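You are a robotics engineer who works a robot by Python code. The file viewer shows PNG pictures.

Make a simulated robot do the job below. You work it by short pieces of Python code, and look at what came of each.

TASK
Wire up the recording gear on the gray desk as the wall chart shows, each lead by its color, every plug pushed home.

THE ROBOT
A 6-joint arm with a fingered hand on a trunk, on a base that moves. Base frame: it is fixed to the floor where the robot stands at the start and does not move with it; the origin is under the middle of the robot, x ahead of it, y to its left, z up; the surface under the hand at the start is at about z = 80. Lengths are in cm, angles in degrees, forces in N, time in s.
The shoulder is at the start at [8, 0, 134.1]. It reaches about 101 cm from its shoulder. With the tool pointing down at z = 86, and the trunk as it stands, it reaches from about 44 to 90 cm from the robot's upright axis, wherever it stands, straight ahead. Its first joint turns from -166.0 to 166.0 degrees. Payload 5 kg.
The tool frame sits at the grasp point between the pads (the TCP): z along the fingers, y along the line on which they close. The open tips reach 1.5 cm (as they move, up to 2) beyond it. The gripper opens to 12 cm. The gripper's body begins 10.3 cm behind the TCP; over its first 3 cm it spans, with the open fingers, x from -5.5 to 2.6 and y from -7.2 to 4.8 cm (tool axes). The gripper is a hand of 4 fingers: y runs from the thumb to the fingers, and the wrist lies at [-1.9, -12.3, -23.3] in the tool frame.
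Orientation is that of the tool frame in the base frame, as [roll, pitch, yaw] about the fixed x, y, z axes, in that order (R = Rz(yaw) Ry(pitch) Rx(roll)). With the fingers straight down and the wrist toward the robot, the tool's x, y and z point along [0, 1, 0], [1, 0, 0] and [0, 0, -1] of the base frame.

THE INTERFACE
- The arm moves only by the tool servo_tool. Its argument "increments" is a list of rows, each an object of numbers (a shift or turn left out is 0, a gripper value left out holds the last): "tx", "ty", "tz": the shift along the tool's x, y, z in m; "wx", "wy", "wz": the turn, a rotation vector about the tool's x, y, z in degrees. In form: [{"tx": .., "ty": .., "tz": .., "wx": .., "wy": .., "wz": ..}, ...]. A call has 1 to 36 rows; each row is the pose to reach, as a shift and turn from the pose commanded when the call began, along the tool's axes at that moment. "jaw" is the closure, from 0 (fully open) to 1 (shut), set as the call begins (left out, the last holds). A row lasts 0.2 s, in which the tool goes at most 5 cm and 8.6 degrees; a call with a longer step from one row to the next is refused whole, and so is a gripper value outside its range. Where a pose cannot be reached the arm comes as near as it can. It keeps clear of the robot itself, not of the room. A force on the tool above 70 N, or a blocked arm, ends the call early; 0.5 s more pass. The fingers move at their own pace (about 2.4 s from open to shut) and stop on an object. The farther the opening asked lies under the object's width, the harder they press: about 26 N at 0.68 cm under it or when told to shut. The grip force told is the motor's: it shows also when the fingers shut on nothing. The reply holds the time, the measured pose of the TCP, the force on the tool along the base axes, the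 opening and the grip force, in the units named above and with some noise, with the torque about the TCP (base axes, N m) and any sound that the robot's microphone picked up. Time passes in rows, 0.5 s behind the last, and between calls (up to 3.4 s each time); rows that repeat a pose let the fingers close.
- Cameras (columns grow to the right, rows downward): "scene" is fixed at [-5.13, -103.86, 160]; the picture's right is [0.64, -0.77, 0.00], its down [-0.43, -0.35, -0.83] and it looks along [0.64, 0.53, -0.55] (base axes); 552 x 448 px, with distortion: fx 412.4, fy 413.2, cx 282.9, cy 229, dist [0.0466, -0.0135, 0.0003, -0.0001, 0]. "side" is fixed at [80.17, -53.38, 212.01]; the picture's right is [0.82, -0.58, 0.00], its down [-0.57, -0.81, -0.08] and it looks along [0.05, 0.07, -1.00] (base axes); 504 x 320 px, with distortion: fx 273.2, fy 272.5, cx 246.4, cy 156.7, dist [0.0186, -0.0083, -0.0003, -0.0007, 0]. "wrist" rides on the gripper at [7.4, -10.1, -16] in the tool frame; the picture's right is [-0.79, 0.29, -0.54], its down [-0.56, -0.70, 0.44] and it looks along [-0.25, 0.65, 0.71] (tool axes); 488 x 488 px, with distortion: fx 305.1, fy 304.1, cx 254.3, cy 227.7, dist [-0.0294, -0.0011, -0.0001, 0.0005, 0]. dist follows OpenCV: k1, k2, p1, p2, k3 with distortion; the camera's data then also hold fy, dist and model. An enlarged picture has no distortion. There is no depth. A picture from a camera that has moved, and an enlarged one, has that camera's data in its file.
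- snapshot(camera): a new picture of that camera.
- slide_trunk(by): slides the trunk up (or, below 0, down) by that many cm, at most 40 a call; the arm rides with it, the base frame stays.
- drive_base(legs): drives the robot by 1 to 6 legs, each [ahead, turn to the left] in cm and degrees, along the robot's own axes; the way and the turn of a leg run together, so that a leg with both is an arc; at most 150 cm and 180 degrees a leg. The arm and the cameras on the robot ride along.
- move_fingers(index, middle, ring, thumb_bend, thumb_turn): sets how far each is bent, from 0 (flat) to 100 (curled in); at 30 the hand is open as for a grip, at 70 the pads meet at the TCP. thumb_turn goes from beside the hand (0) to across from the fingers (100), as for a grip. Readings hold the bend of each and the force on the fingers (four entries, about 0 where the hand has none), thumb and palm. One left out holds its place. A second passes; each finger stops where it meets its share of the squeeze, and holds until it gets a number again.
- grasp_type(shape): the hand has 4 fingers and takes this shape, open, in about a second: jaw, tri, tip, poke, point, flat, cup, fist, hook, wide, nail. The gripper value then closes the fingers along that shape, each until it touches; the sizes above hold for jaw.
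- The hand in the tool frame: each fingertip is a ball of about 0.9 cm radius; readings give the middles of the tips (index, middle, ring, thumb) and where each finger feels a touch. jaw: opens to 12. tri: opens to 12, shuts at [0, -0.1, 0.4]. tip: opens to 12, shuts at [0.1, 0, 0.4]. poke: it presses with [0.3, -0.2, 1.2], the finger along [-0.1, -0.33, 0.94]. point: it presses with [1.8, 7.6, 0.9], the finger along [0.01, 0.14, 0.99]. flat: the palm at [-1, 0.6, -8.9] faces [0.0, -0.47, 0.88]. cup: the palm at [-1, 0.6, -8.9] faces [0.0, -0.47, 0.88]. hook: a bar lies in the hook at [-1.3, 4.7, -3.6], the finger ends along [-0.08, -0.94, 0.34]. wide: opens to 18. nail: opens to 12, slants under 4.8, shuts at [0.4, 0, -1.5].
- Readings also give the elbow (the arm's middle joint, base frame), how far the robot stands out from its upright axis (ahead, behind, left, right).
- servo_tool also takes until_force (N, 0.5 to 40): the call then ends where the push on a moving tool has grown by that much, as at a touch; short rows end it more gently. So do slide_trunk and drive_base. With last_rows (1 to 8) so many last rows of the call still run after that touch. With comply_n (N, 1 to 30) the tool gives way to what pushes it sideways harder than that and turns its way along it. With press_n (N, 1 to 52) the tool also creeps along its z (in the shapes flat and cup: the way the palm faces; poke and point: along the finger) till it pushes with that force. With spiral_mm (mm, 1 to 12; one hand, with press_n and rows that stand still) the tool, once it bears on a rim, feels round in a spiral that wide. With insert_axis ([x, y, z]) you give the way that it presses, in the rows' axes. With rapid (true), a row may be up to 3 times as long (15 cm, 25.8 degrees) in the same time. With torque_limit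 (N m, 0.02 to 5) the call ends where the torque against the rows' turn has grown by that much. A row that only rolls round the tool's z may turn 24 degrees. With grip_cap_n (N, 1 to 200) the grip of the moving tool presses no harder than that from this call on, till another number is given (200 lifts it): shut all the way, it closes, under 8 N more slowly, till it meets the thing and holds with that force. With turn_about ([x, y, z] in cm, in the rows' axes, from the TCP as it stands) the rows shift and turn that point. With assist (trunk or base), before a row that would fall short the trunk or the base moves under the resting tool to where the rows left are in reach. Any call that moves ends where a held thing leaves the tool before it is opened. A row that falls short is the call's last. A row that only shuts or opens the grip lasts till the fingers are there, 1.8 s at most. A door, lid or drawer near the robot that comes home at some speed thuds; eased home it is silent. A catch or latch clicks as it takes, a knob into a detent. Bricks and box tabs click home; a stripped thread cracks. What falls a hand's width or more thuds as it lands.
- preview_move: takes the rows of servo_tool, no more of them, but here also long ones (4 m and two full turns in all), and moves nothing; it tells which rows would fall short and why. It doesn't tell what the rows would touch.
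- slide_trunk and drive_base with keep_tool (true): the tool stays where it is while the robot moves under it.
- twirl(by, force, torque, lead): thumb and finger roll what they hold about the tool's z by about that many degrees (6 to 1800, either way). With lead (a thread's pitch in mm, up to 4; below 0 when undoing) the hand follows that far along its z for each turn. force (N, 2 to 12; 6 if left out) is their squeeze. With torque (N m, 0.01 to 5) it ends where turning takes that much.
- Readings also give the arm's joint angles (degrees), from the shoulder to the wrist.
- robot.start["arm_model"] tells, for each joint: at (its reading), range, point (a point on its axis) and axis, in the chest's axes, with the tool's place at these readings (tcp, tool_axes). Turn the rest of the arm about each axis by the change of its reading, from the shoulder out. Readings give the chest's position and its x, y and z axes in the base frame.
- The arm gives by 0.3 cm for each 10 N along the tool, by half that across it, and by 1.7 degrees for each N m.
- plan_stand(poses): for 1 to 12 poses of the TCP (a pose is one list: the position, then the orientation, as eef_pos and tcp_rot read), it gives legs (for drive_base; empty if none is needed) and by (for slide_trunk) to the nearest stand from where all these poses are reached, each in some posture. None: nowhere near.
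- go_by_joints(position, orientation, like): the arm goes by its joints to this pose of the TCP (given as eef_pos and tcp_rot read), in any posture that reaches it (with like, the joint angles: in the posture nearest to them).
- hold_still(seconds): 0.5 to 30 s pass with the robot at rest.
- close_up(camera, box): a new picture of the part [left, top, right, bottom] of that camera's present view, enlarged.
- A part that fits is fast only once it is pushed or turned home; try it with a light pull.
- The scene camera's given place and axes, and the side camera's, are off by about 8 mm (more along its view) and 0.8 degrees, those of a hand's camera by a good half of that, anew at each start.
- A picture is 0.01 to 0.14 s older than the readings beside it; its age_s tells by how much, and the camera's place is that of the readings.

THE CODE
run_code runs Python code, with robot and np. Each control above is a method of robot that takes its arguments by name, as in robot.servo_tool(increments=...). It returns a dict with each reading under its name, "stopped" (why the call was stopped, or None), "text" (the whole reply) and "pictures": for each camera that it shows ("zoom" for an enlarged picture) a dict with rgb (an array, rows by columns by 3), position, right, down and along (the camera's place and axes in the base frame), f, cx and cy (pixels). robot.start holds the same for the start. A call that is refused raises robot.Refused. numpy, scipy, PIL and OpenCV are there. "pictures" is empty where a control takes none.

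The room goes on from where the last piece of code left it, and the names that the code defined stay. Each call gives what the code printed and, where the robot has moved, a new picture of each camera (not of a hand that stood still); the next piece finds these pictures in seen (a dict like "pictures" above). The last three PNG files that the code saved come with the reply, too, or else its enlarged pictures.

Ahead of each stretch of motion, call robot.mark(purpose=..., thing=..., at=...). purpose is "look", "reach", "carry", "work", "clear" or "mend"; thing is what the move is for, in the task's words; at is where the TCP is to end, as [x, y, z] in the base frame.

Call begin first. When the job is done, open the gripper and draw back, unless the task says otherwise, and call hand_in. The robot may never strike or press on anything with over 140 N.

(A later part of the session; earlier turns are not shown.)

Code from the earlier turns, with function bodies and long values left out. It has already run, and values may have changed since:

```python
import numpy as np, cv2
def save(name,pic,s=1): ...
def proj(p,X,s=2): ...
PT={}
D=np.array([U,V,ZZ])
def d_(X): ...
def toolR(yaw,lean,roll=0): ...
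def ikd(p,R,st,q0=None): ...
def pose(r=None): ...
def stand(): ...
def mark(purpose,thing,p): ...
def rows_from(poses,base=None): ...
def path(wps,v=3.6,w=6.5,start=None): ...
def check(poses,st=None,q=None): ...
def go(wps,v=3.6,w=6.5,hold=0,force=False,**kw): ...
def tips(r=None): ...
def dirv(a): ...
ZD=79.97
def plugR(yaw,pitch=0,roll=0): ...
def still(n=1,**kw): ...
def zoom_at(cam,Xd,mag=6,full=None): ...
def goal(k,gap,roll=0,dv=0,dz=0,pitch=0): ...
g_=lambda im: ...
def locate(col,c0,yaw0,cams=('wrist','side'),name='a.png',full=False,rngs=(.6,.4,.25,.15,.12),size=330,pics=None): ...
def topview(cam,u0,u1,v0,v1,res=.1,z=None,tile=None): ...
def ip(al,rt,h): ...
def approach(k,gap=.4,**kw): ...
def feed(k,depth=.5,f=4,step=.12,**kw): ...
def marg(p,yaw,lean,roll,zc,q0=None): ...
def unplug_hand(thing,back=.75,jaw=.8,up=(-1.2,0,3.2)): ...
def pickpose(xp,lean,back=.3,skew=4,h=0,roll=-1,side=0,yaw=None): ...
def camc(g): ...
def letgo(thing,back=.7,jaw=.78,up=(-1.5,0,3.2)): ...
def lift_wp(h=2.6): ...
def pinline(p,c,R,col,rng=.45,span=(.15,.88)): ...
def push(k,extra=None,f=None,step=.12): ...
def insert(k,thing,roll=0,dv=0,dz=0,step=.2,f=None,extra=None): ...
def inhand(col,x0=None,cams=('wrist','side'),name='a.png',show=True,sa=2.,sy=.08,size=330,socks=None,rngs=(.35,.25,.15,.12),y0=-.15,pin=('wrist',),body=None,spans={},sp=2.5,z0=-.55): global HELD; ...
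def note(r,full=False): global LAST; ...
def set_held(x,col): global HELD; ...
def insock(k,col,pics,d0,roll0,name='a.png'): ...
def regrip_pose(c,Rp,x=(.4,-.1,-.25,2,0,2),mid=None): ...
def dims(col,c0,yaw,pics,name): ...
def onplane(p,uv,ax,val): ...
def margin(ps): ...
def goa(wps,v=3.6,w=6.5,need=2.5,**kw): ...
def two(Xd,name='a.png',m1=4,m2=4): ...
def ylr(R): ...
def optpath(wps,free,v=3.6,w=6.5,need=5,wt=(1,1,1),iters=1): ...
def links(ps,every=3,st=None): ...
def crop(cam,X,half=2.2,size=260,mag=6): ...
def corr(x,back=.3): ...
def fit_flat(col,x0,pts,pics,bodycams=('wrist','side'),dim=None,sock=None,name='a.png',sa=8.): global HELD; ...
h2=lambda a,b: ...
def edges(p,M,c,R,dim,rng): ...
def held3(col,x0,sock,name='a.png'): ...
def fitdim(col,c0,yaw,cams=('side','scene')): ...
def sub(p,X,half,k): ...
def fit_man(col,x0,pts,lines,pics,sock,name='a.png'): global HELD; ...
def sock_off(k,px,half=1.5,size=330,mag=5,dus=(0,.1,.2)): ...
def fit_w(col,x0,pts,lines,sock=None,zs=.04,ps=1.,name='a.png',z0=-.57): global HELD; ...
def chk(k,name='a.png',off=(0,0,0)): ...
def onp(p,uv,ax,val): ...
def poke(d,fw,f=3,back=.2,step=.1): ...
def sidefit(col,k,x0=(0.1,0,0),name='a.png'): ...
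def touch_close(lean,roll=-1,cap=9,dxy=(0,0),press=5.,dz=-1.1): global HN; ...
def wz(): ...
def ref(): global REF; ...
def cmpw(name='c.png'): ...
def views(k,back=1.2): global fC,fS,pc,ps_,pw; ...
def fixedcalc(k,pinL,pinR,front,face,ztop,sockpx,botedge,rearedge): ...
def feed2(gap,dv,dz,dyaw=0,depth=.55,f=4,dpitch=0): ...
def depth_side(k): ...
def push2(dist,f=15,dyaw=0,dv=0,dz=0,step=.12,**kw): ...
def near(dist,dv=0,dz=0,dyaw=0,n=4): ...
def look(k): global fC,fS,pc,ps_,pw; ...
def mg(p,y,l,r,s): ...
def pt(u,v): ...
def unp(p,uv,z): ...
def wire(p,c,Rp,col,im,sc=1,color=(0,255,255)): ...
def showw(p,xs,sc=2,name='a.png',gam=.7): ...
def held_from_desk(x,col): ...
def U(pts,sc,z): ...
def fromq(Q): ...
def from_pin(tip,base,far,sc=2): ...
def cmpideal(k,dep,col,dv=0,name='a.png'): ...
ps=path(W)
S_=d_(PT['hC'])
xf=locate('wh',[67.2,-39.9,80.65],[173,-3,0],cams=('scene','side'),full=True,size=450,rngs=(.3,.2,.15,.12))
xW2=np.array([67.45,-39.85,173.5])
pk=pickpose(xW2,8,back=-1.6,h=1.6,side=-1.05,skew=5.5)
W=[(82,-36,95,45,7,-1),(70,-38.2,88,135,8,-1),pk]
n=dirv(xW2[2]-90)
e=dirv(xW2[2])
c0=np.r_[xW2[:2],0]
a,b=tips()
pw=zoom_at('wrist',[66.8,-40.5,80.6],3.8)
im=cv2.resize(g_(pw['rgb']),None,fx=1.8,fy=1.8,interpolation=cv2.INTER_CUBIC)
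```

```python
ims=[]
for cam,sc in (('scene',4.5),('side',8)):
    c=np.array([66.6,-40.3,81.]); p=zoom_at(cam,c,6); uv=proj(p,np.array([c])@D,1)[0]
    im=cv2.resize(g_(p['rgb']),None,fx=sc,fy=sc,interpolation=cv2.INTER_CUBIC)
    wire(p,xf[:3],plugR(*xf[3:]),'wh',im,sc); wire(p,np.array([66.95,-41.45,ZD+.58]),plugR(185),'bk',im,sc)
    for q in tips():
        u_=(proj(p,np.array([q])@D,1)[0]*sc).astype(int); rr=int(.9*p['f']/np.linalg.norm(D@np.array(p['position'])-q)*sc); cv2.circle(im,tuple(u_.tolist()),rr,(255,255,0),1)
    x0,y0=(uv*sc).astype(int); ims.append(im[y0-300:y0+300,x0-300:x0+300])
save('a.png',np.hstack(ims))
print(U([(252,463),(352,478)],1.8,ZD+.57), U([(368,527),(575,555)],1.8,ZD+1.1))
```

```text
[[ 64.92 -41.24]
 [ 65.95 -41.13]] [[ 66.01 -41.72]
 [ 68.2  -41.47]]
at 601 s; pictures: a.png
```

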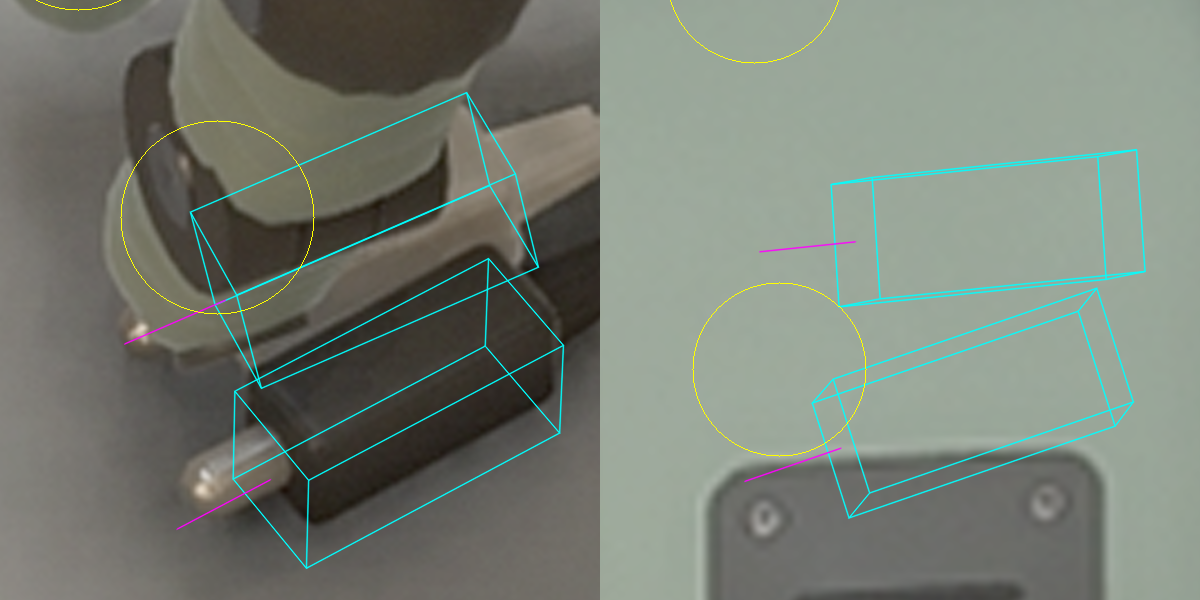

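```python
xW2=np.array([67.5,-39.67,173.5]); n=dirv(xW2[2]-90); e=dirv(xW2[2]); c0=np.r_[xW2[:2],0]
a,b=tips(); P,R=pose()
T=P+e*(1.8-(b-c0)@e)+n*(-.68-(b-c0)@n)
ps=[(P+(T-P)*k+[0,0,dz],R) for k,dz in [(.5,-.1),(1,-.22)]]+[(T+[0,0,-dz],R) for dz in np.arange(.34,1.35,.11)]
r=note(robot.servo_tool(increments=rows_from(ps),until_force=2.0))
a,b=tips(); print(b.round(2),'s',((b-c0)@e).round(2),'lat',((b-c0)@n).round(2))
def views2(c=[66.6,-40.3,81.]):
    global pw
    pw=zoom_at('wrist',c,3.8); A=cv2.resize(g_(pw['rgb']),(600,600),interpolation=cv2.INTER_CUBIC)
    save('a.png',np.hstack([A,crop('scene',c,half=3.6,size=600)]))
views2()
```

```text
t604 p[ 65.93 -38.37  81.76] ylr[168.    8.   -1.1] F[-0.7  0.2 -0.7] w1.8 g0 | touch: [-, -, -, [-0.75, -1.95, 0.54]]
[ 65.48 -40.23  81.44] s 1.95 lat -0.79
at 604 s; pictures: scene, wrist, side, a.png
```

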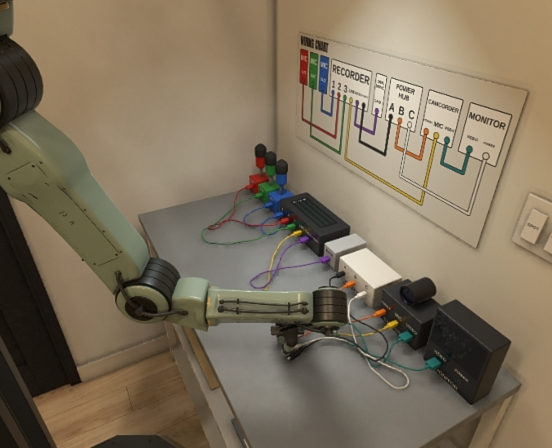

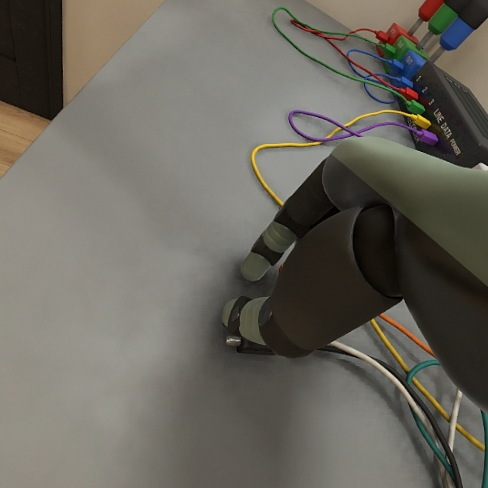

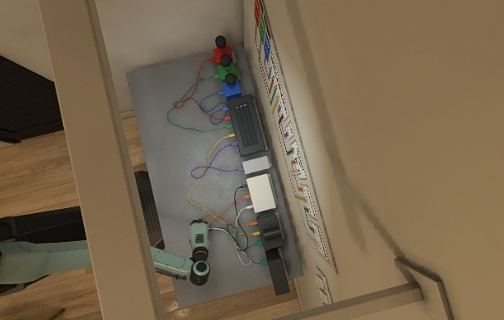

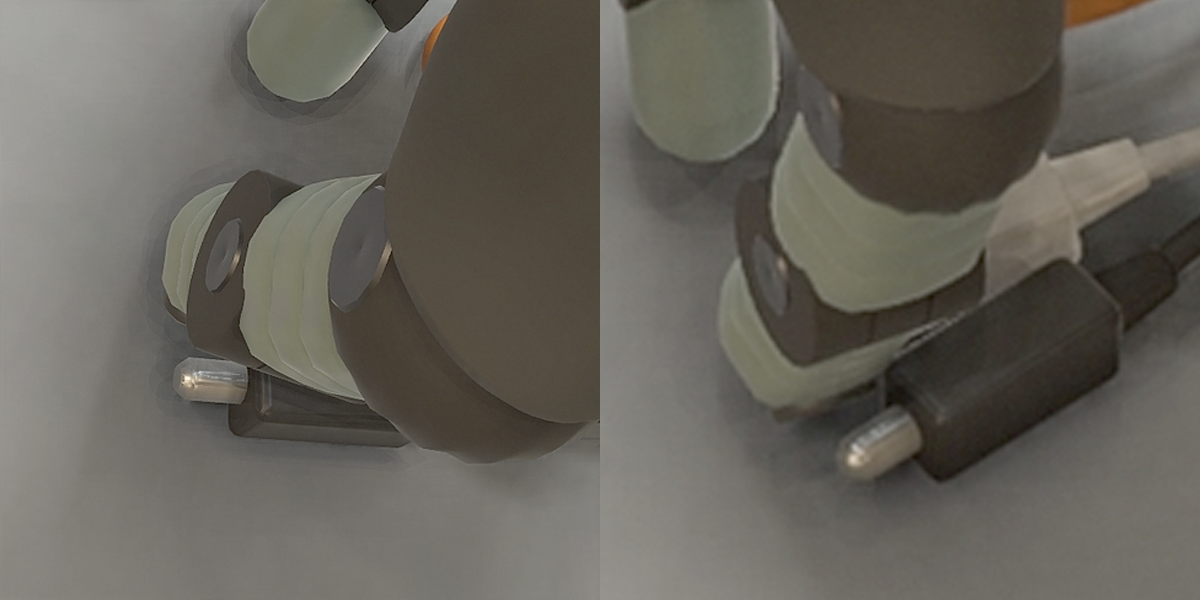

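```python
a,b=tips(); P,R=pose(); s0=1.88; l0=-.74
pts=[(1.9,-1.0,0),(1.9,-1.45,-.05),(1.8,-1.9,-.1),(1.5,-2.15,-.1),(1.0,-2.15,-.1),(.45,-2.05,-.1),(-.05,-1.95,-.1),(-.3,-1.88,-.1)]
ps=[(P+e*(s-s0)+n*(l-l0)+[0,0,dz],R) for s,l,dz in pts]; assert check(ps)
r=note(robot.servo_tool(increments=rows_from(ps),until_force=4.5))
a,b=tips(); print(b.round(2),'s',((b-c0)@e).round(2),'lat',((b-c0)@n).round(2))
views2([67.3,-40.3,81.])
```

```text
n 8 margin 8 [  32.   19.   71.   35. -107. -100.] err 0.01 maxdq 1 elbow z 108 end [  32.   23.   65.   35. -105. -101.]
t606 p[ 67.92 -39.63  81.71] ylr[168.    8.1  -1.1] F[0.2 0.2 0.3] w1.8 g0
[ 67.47 -41.49  81.39] s -0.17 lat -1.81
at 606 s; pictures: scene, wrist, side, a.png
```

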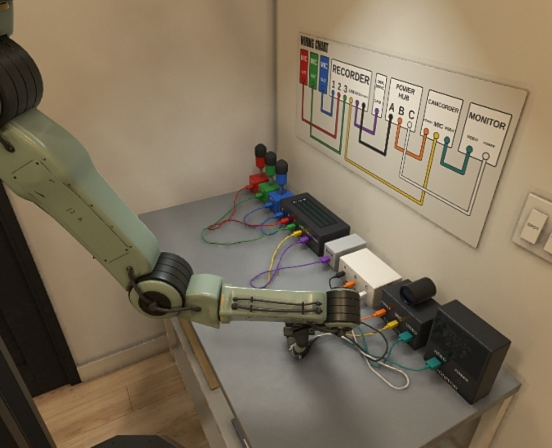

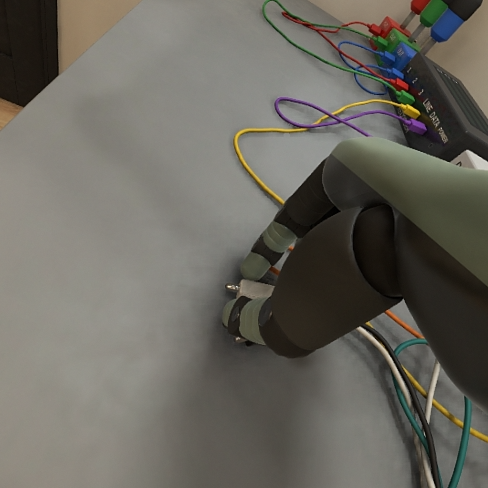

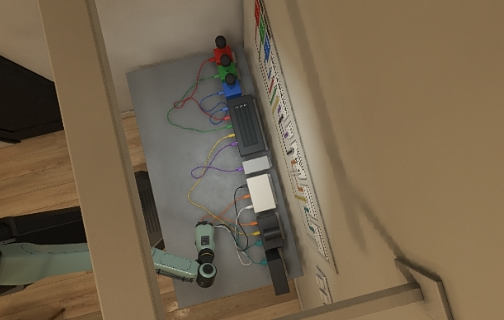

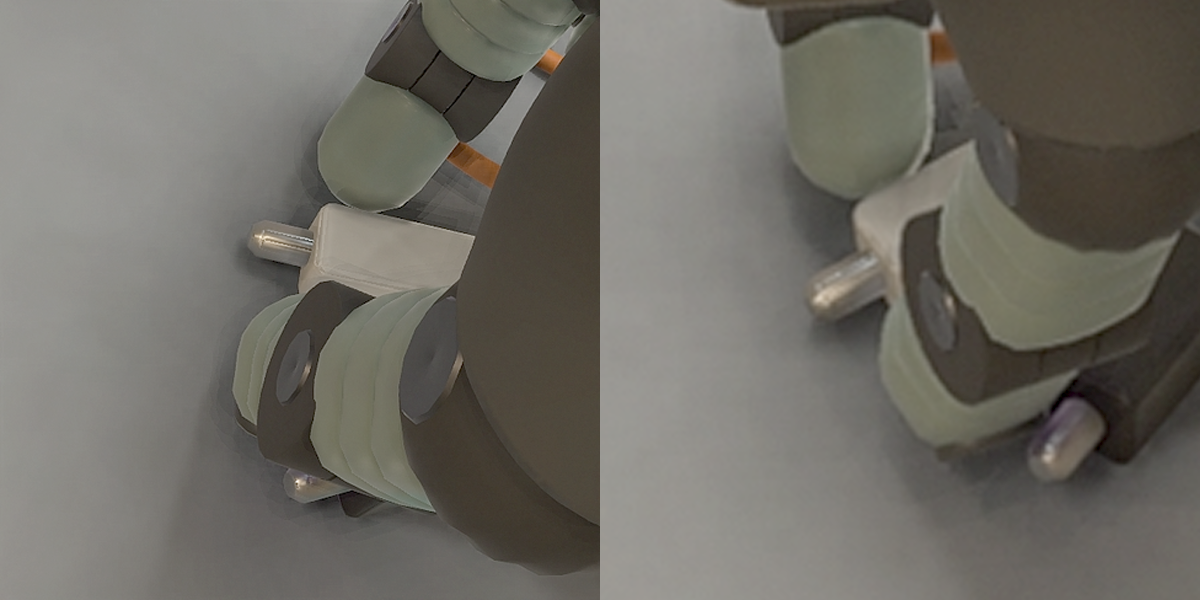

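```python
sc=600/488
def tri(ps,uvs):
    from scipy.optimize import least_squares
    f=lambda X:np.concatenate([proj(p,np.array([X])@D,1)[0]-np.array(uv) for p,uv in zip(ps,uvs)])
    r=least_squares(f,pose()[0]); return r.x,r.fun
pw=zoom_at('wrist',[67.8,-39.8,80.8],5)
im=cv2.resize(g_(pw['rgb']),None,fx=2,fy=2,interpolation=cv2.INTER_CUBIC)
wire(pw,np.array([68.4,-39.65,80.7]),plugR(181,-5,0),'wh',im,2); save('a.png',im)
a,b=tips(); print(a,b)
```

```text
[ 68.07 -37.77  81.32] [ 67.47 -41.49  81.39]
at 606 s; pictures: a.png
```

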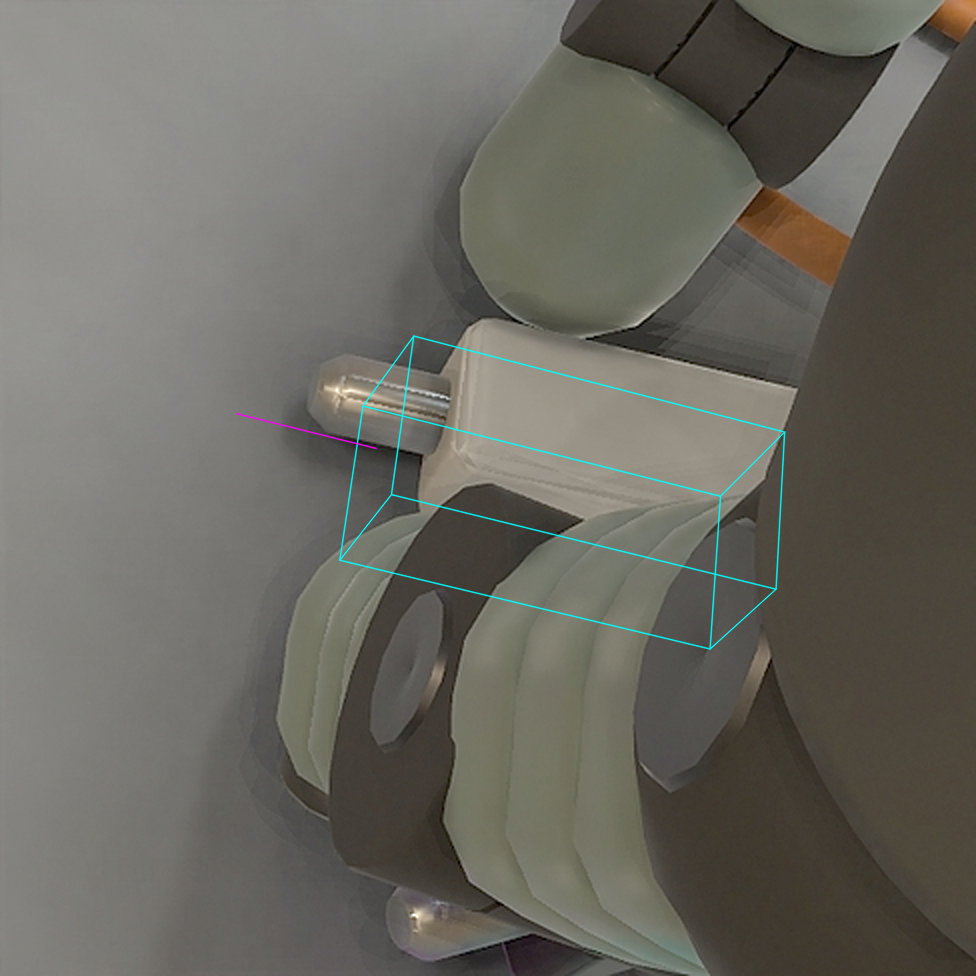

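```python
A,B=U([(308,393),(447,418)],2,ZD+.5); print(A,B,np.degrees(np.arctan2(*(A-B)[::-1])))
yw=182.; cW=A-dirv(yw)[:2]*2.375; print(cW)
mark('mend','white lead, second plug (draw it clear of the black one)',[66.,-38.6,81.7])
a,b=tips(); P,R=pose(); d=np.r_[cW+.62*dirv(yw)[:2]-((a+b)/2)[:2],-.22]; print(d)
ps=[(P+d*k,R) for k in (.3,.7,1,1,1,1)]
r=note(robot.servo_tool(increments=rows_from(ps),jaw=.895))
r=still(3,jaw=1,grip_cap_n=8)
views2([68.3,-40.,81.])
```

```text
[ 66.52 -39.37] [ 67.55 -39.23] -172.30551178006186
[ 68.89 -39.29]
[ 0.5   0.32 -0.22]
t608 p[ 68.37 -39.38  81.65] ylr[168.    8.   -1.1] F[-0.5  0.5  2.9] w1.1 g3 | touch: [[0.08, 0.6, 0.55], -, -, [0.15, -0.61, 0.52]]
t608 p[ 68.38 -39.37  81.64] ylr[168.    8.   -1.1] F[0.1 0.9 3.7] w0.8 g8 | touch: [[0.2, 0.72, 0.48], -, -, [0.17, -0.5, 0.55]]
at 608 s; pictures: scene, wrist, side, a.png
```

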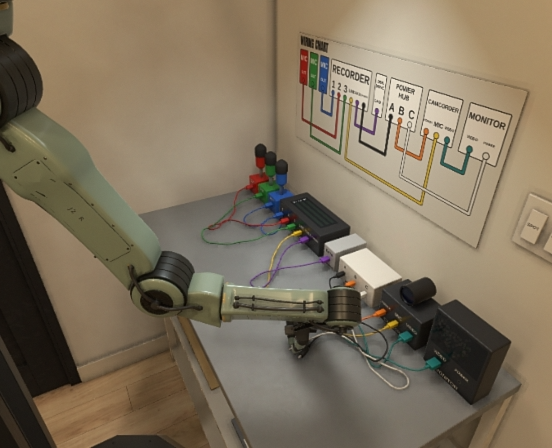

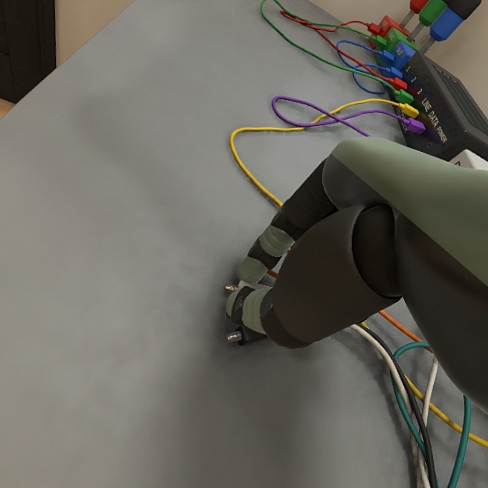

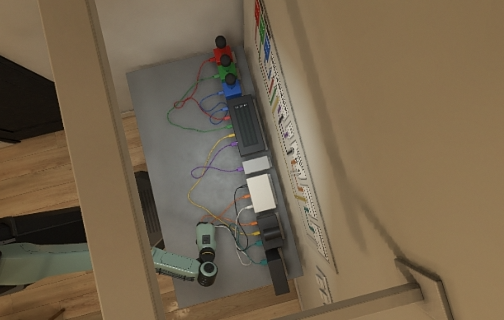

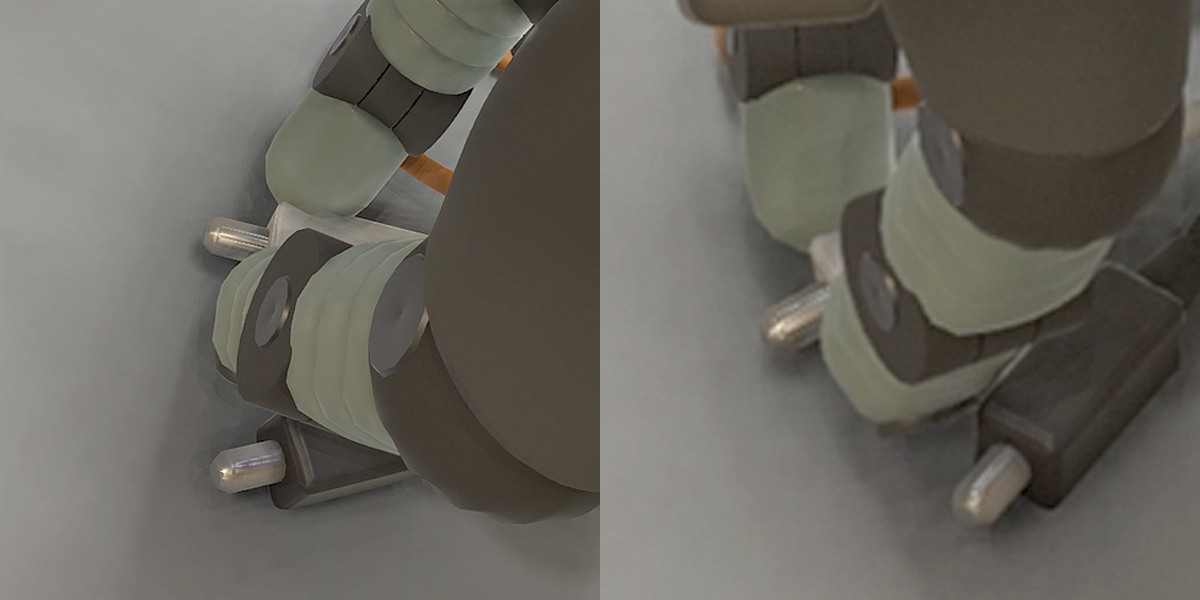

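```python
P,R=pose()
W=[(P[0]-.8,P[1]+.25,P[2]+.55,166,8,-1),(P[0]-2.8,P[1]+1.0,P[2]+.55,160,8,-1),(P[0]-3.6,P[1]+1.3,P[2]+.12,158,8,-1)]
r=go(W,v=1.2,w=4)
views2([66.3,-39.,81.])
```

```text
n 6 margin 9 [  31.   21.   69.   36. -106.  -98.] err 0.00 maxdq 4 elbow z 107 end [  33.   14.   79.   37. -104.  -91.]
t610 p[ 64.86 -38.09  81.72] ylr[158.3   7.7  -1.1] F[1.1 0.4 3.7] w0.7 g8 | touch: [[0.21, 0.68, 0.46], -, -, [0.12, -0.63, 0.49]]
at 610 s; pictures: scene, wrist, side, a.png
```

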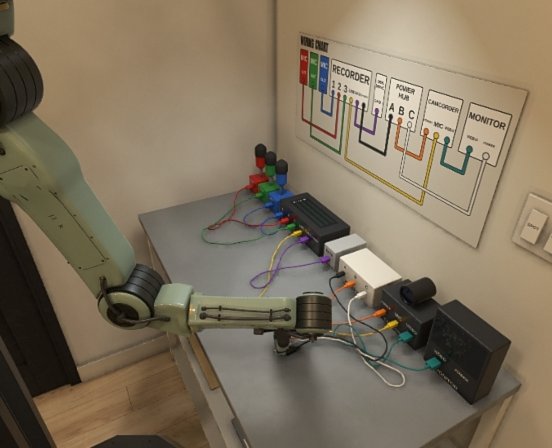

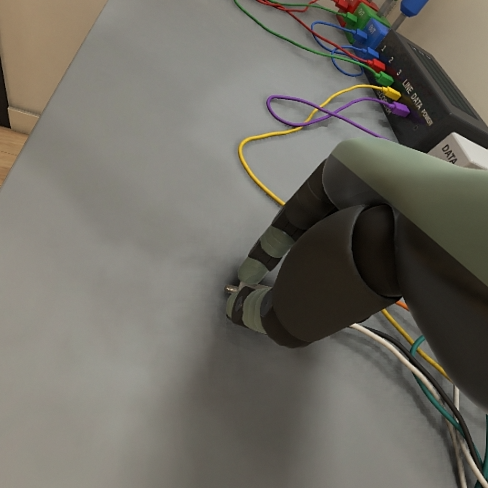

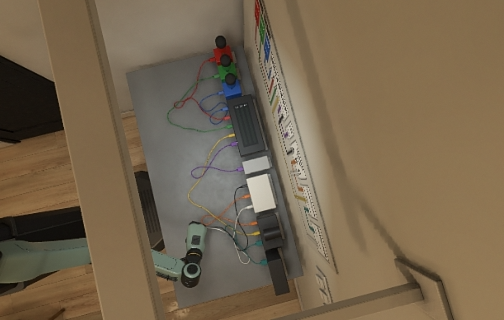

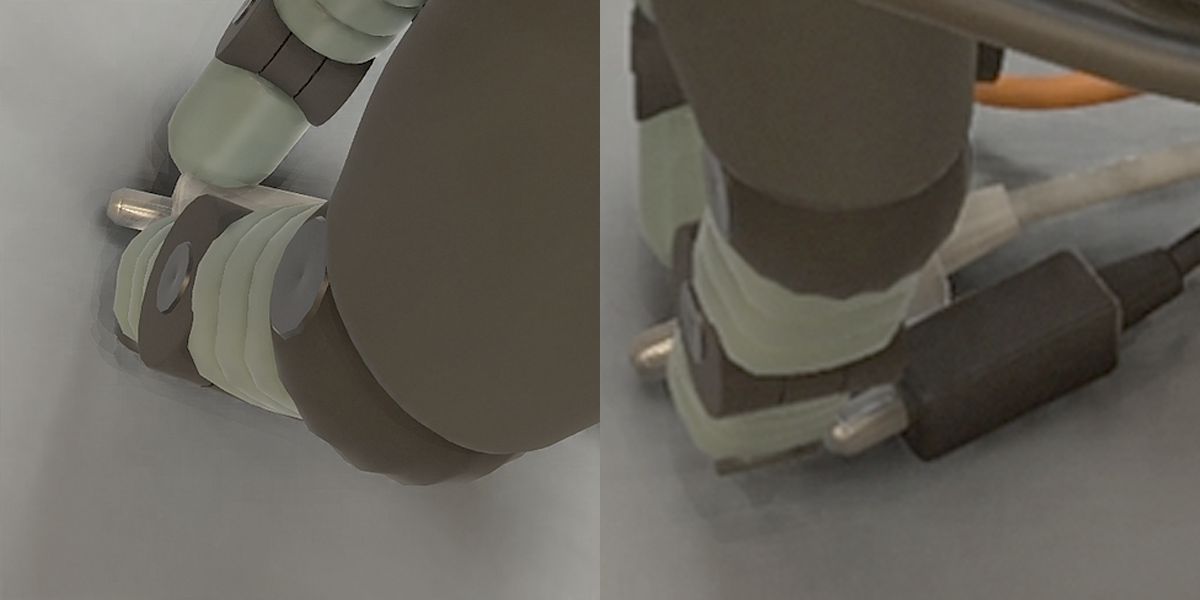

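```python
P,R=pose()
mark('mend','white lead, second plug (set it down clear of the black one)',[62.4,-35.6,81.75])
W=[(P[0]-.1,P[1]+.1,P[2]+2.2,157,8,-1),(P[0]-1.4,P[1]+1.4,P[2]+3.0,153,8,-1),(P[0]-2.4,P[1]+2.4,P[2]+1.4,150,8,-1),(P[0]-2.5,P[1]+2.5,P[2]+.1,150,8,-1)]
r=go(W,v=1.6,w=4)
views2([64.5,-37.3,81.])
save('b.png',topview('scene',58,84,-50,-28,res=.04))
```

```text
n 7 margin 8 [  33.   12.   86.   39. -107.  -86.] err 0.00 maxdq 5 elbow z 105 end [  33.    6.   89.   39. -101.  -84.]
t612 p[ 62.43 -35.46  81.79] ylr[150.    8.4  -0.6] F[-0.5 -1.5  0.3] w0.7 g8 | touch: [[0.08, 0.65, 0.49], -, -, [0.19, -0.6, 0.6]]
at 612 s; pictures: scene, wrist, side, a.png, b.png
```

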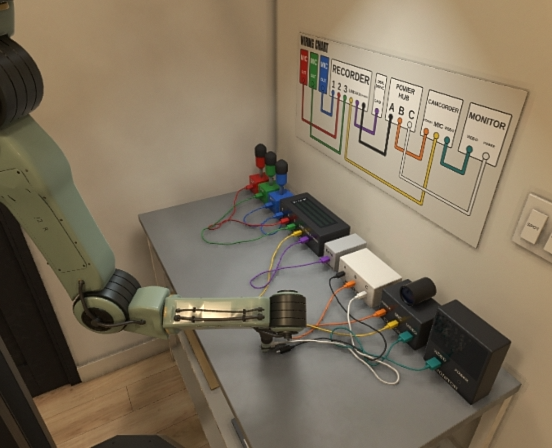

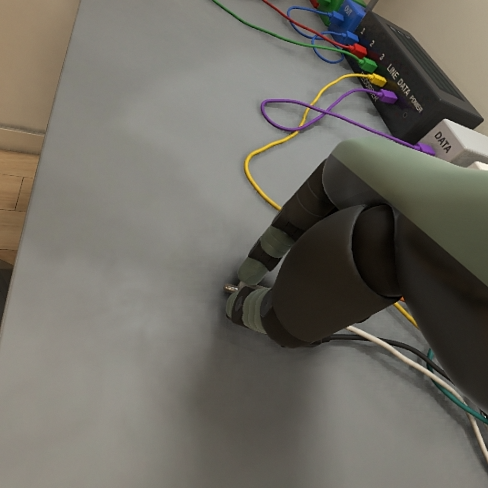

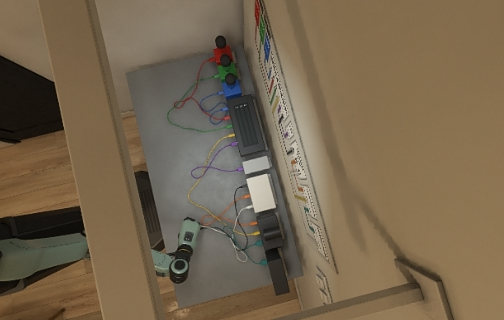

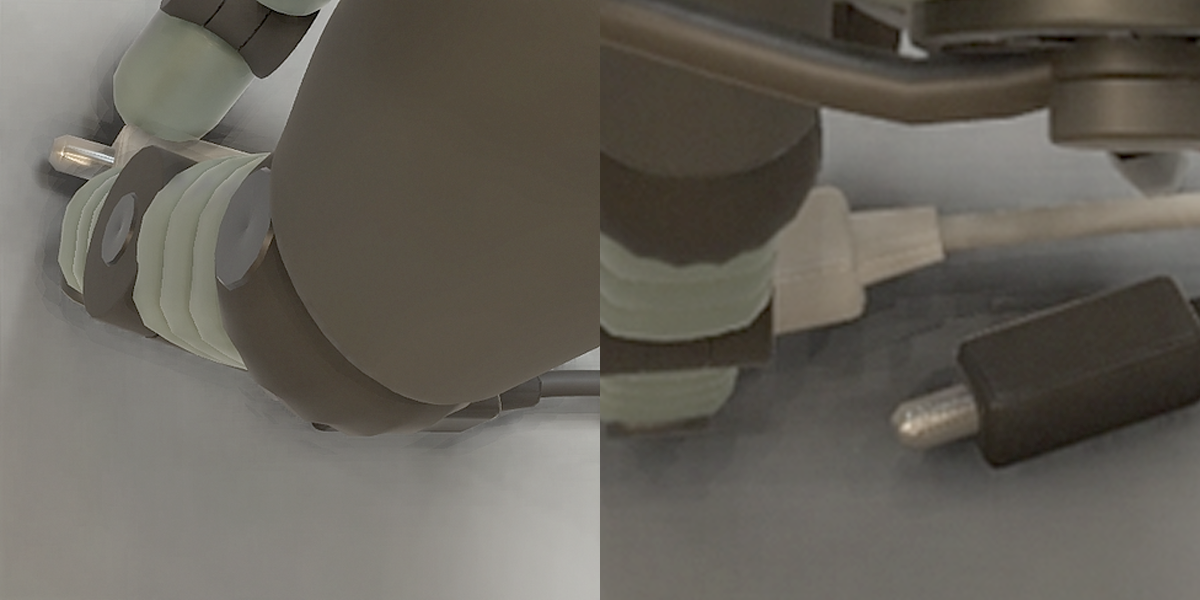

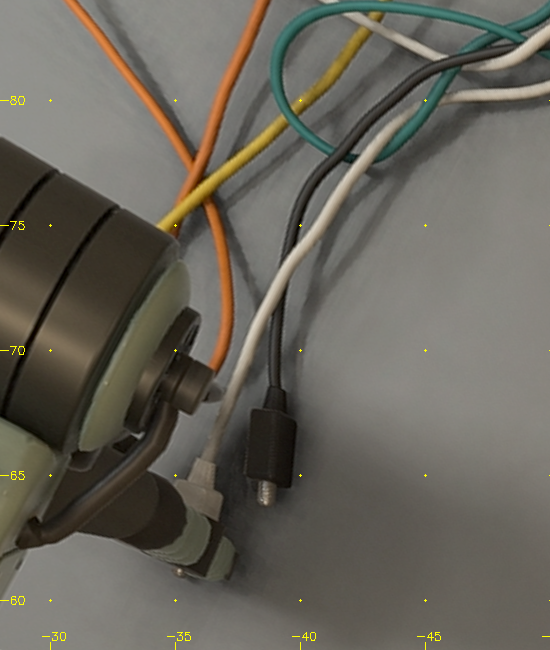

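```python
P,R=pose(); e=dirv(162)
mark('reach','white lead, second plug',P-e*1.5)
ps=[(P,R)]+[(P-e*1.5*k+[0,0,.1*min(1,2*k)],toolR(150+6*k,8,-1)) for k in (0,.12,.35,.62,.87,1)]
r=note(robot.servo_tool(increments=rows_from(ps),jaw=.865))
pw=zoom_at('wrist',[63.,-35.8,80.8],5)
im=cv2.resize(g_(pw['rgb']),None,fx=2,fy=2,interpolation=cv2.INTER_CUBIC)
wire(pw,np.array([63.2,-35.7,80.55]),plugR(162,0,0),'wh',im,2); save('a.png',im)
save('b.png',crop('scene',[64,-36.5,81],half=3.6,size=500))
a,b=tips(); print(a,b)
```

```text
t614 p[ 63.79 -35.91  81.91] ylr[155.7   7.7  -1. ] F[-0.3  0.1  0.1] w1.6 g0
[ 64.26 -34.22  81.48] [ 62.99 -37.51  81.54]
at 614 s; pictures: scene, wrist, side, a.png, b.png
```

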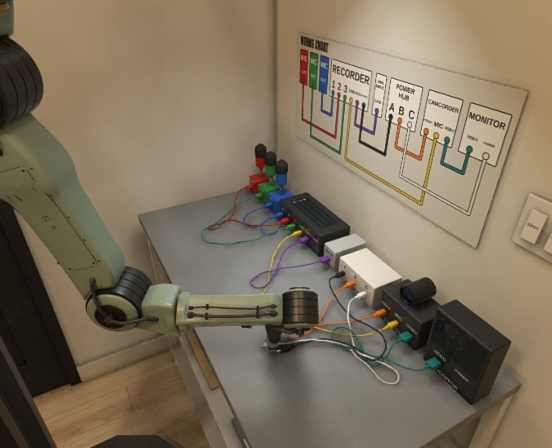

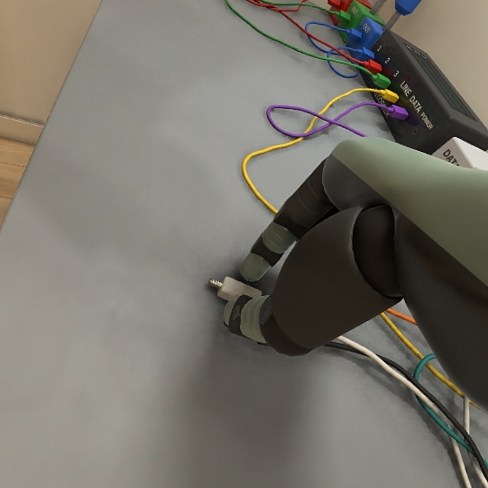

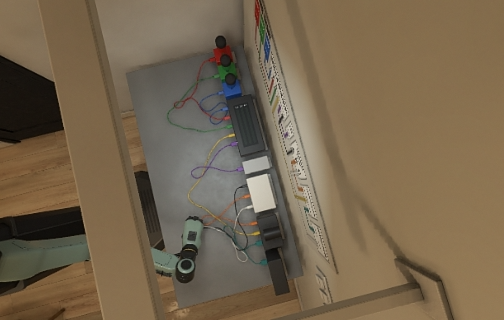

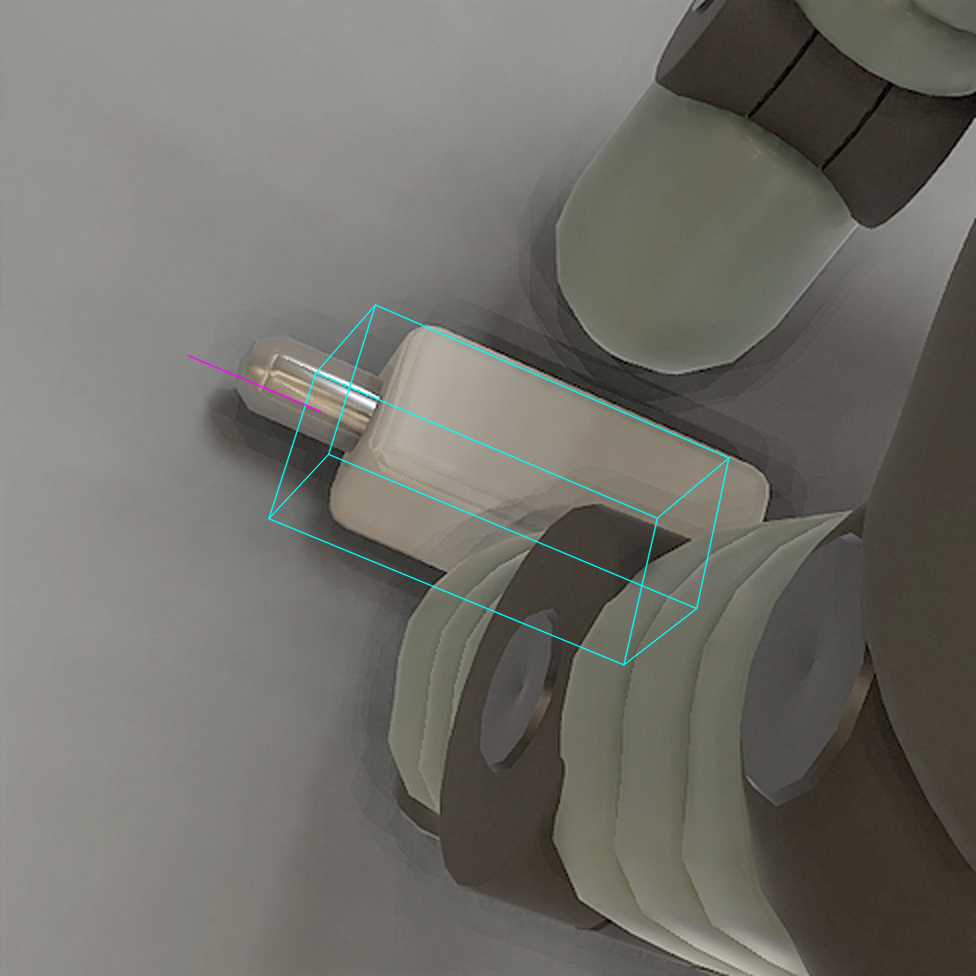

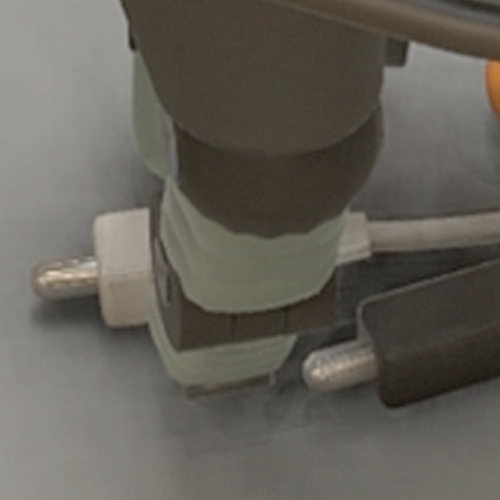

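```python
xW2=np.array([63.55,-35.8,162.]); d=np.array(corr(xW2,.52)); P,R=pose(); print(d)
R1=toolR(156,10,-1); a,b=tips(); m=(a+b)/2; P1=m+np.r_[d,-.1]+R1@R.T@(P-m)
ps=[(P+(P1-P)*k,toolR(156,8+2*k,-1)) for k in (.5,1)]+[(P1+[0,0,-z],R1) for z in (.15,.3,.45,.6)]
r=note(robot.servo_tool(increments=rows_from(ps),until_force=2.5)); a,b=tips(); print(a,b)
assert min(a[2],b[2])<ZD+1.4
r=still(6,jaw=1,grip_cap_n=9,press_n=5.); HN=toolR(0,10,-1).T
pw=zoom_at('wrist',[63.2,-35.8,80.8],5)
showw(pw,[('wh',xW2)],sc=2,gam=.6)
save('b.png',crop('scene',[64,-36.5,81],half=3.6,size=500))
```

```text
[ 0.42 -0.09]
t616 p[ 64.31 -36.05  81.64] ylr[156.    9.9  -1.2] F[ 1.5 -0.7  0.6] w1.6 g0 STOP:force | touch: [-, -, -, [-0.67, -1.99, 1.34]]
[ 64.74 -34.35  81.23] [ 63.54 -37.66  81.25]
t618 p[ 64.24 -36.16  81.53] ylr[155.9   9.9  -1.1] F[ 0.2 -1.1  5.3] w0.9 g9 | touch: [[0.27, 0.46, 0.43], -, -, [-0.18, -1.05, 0.75]]
at 618 s; pictures: scene, wrist, side, a.png, b.png
```

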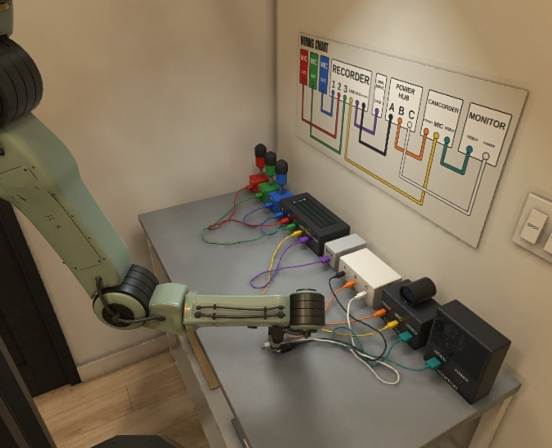

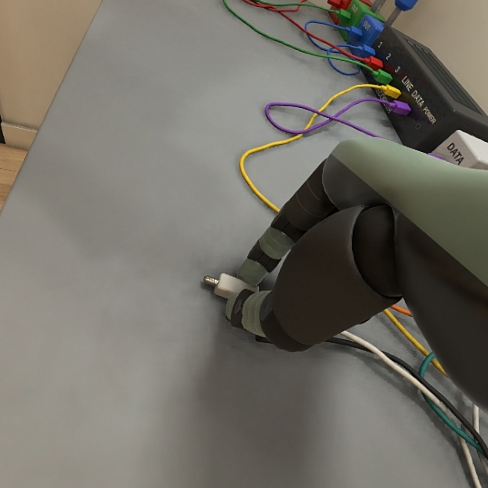

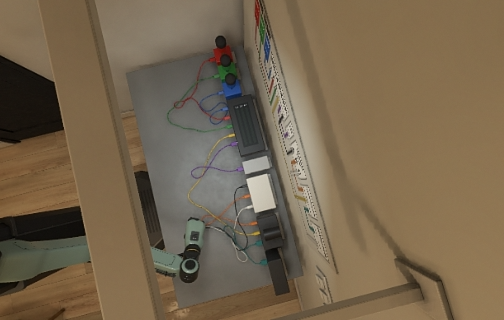

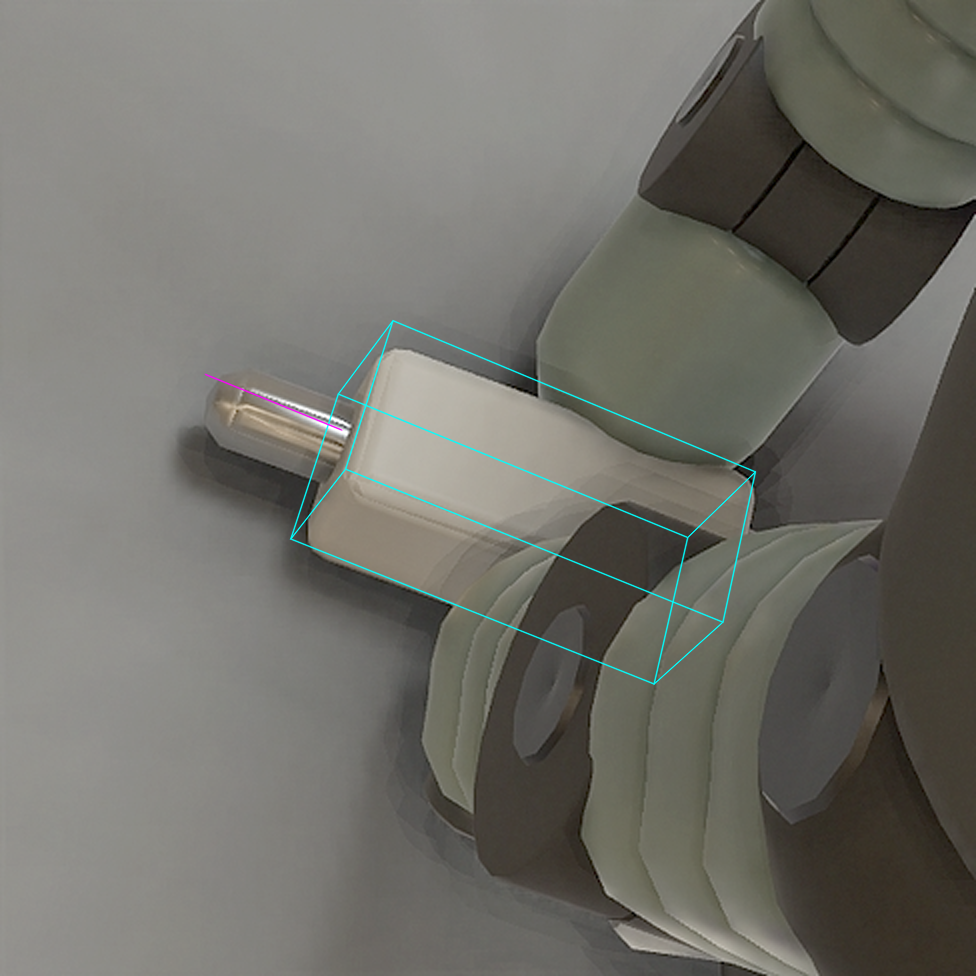

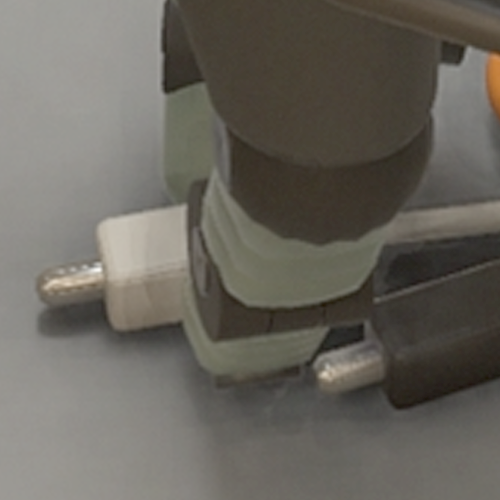

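```python
x=from_pin((207,405),(336,452),[(405,348),(750,478)]); print(x)
showw(pw,[('wh',x)],sc=1.3,gam=.6)
xh=held_from_desk(x,'wh'); ref()
st=stand(); print(st)
g=goal('oP',2.0); gE=goal('oP',-1.7); print(np.round(g,2))
for dz in (-6,-7,-8,-9,-10,-12):
    s=list(st); s[3]+=dz; print(dz,mg(np.array(gE[:3]),*gE[3:],s))
S_=d_(PT['rP'])
for ch in (124,127,130,133,136):
    s=list(st); s[3]=ch; print(ch,[ (l,mg(S_+[-1.2,0,.85],-6,l,-1,s)) for l in (6,10,14,18)])
```

```text
[ 61.31 -35.28] [ 62.21 -35.54] 164.31595423441092 164.18098185683237
[ 63.6  -35.93 164.23]
held [ 0.45 -0.1  -0.6   8.3   0.11  0.07]
(np.float64(16.424204785613156), np.float64(-27.09175699655233), np.float64(1.617132206954626), np.float64(145.41))
[ 89.12 -66.29  84.44  -7.75   9.9   -1.08]
-6 --
-7 --
-8 --
-9 --
-10 16(18,-63)
-12 27(29,-69)
124 [(6, '8(28,-106)'), (10, '6(38,-108)'), (14, '6(45,-108)'), (18, '7(50,-107)')]
127 [(6, '14(16,-99)'), (10, '10(32,-104)'), (14, '10(40,-104)'), (18, '10(46,-104)')]
130 [(6, '--'), (10, '16(23,-98)'), (14, '14(34,-100)'), (18, '14(41,-100)')]
133 [(6, '--'), (10, '--'), (14, '20(24,-94)'), (18, '19(34,-95)')]
136 [(6, '--'), (10, '--'), (14, '--'), (18, '19(21,-88)')]
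at 618 s; pictures: a.png
```

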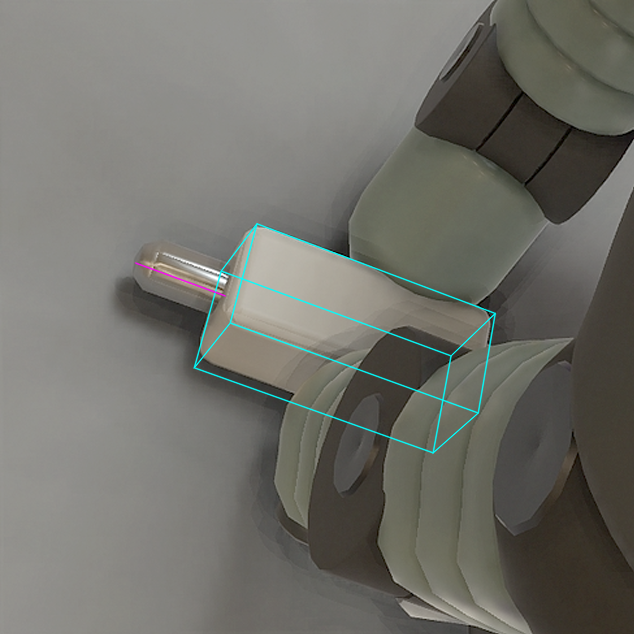

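```python
W1_=[lift_wp(2.6),(65.5,-40,87.3,132,10,-1),(70,-49,88.5,92,10,-1)]
ps=path(W1_,3.2,6.5); check(ps)
s=list(stand()); s[3]-=13
W2_=[(77,-58.5,88.3,42,10,-1),(84.5,-65.2,86.2,0,10,-1),g]
ps2=path(W2_,3.0,6.5,start=ps[-1]); q=ikd(*ps[-1],s)[0]; print(check(ps2,st=s,q=q))
mark('carry','white lead plug to monitor power socket',g[:3])
r=go(W1_,v=3.2)
r=note(robot.slide_trunk(by=-13,keep_tool=True))
cmpw('c.png')
save('b.png',topview('scene',56,96,-74,-28,res=.06))
```

```text
n 13 margin 8 [  32.   12.   86.   39. -107.  -84.] err 0.01 maxdq 5 elbow z 106 end [ 42.   9.  97.  32. -82. -37.]
n 18 margin 16 [ 42.  15. 112.  31. -99. -25.] err 0.01 maxdq 11 elbow z 94 end [ 25.  45.  51. -35. -78.  79.]
True
n 13 margin 8 [  32.   12.   86.   39. -107.  -84.] err 0.01 maxdq 5 elbow z 106 end [ 42.   9.  97.  32. -82. -37.]
t622 p[ 70.07 -48.76  88.17] ylr[91.9 10.2 -0.8] F[ 0.   0.2 -1. ] w0.6 g9 | touch: [[0.22, 0.67, 0.5], -, -, [0.09, -0.61, 0.37]]
t624 p[ 70.08 -48.84  88.2 ] ylr[92.2 10.1 -0.9] F[ 0.4 -0.5  0. ] w0.5 g9 | touch: [[0.23, 0.61, 0.54], -, -, [0.06, -0.66, 0.42]]
at 624 s; pictures: scene, wrist, side, c.png, b.png
```

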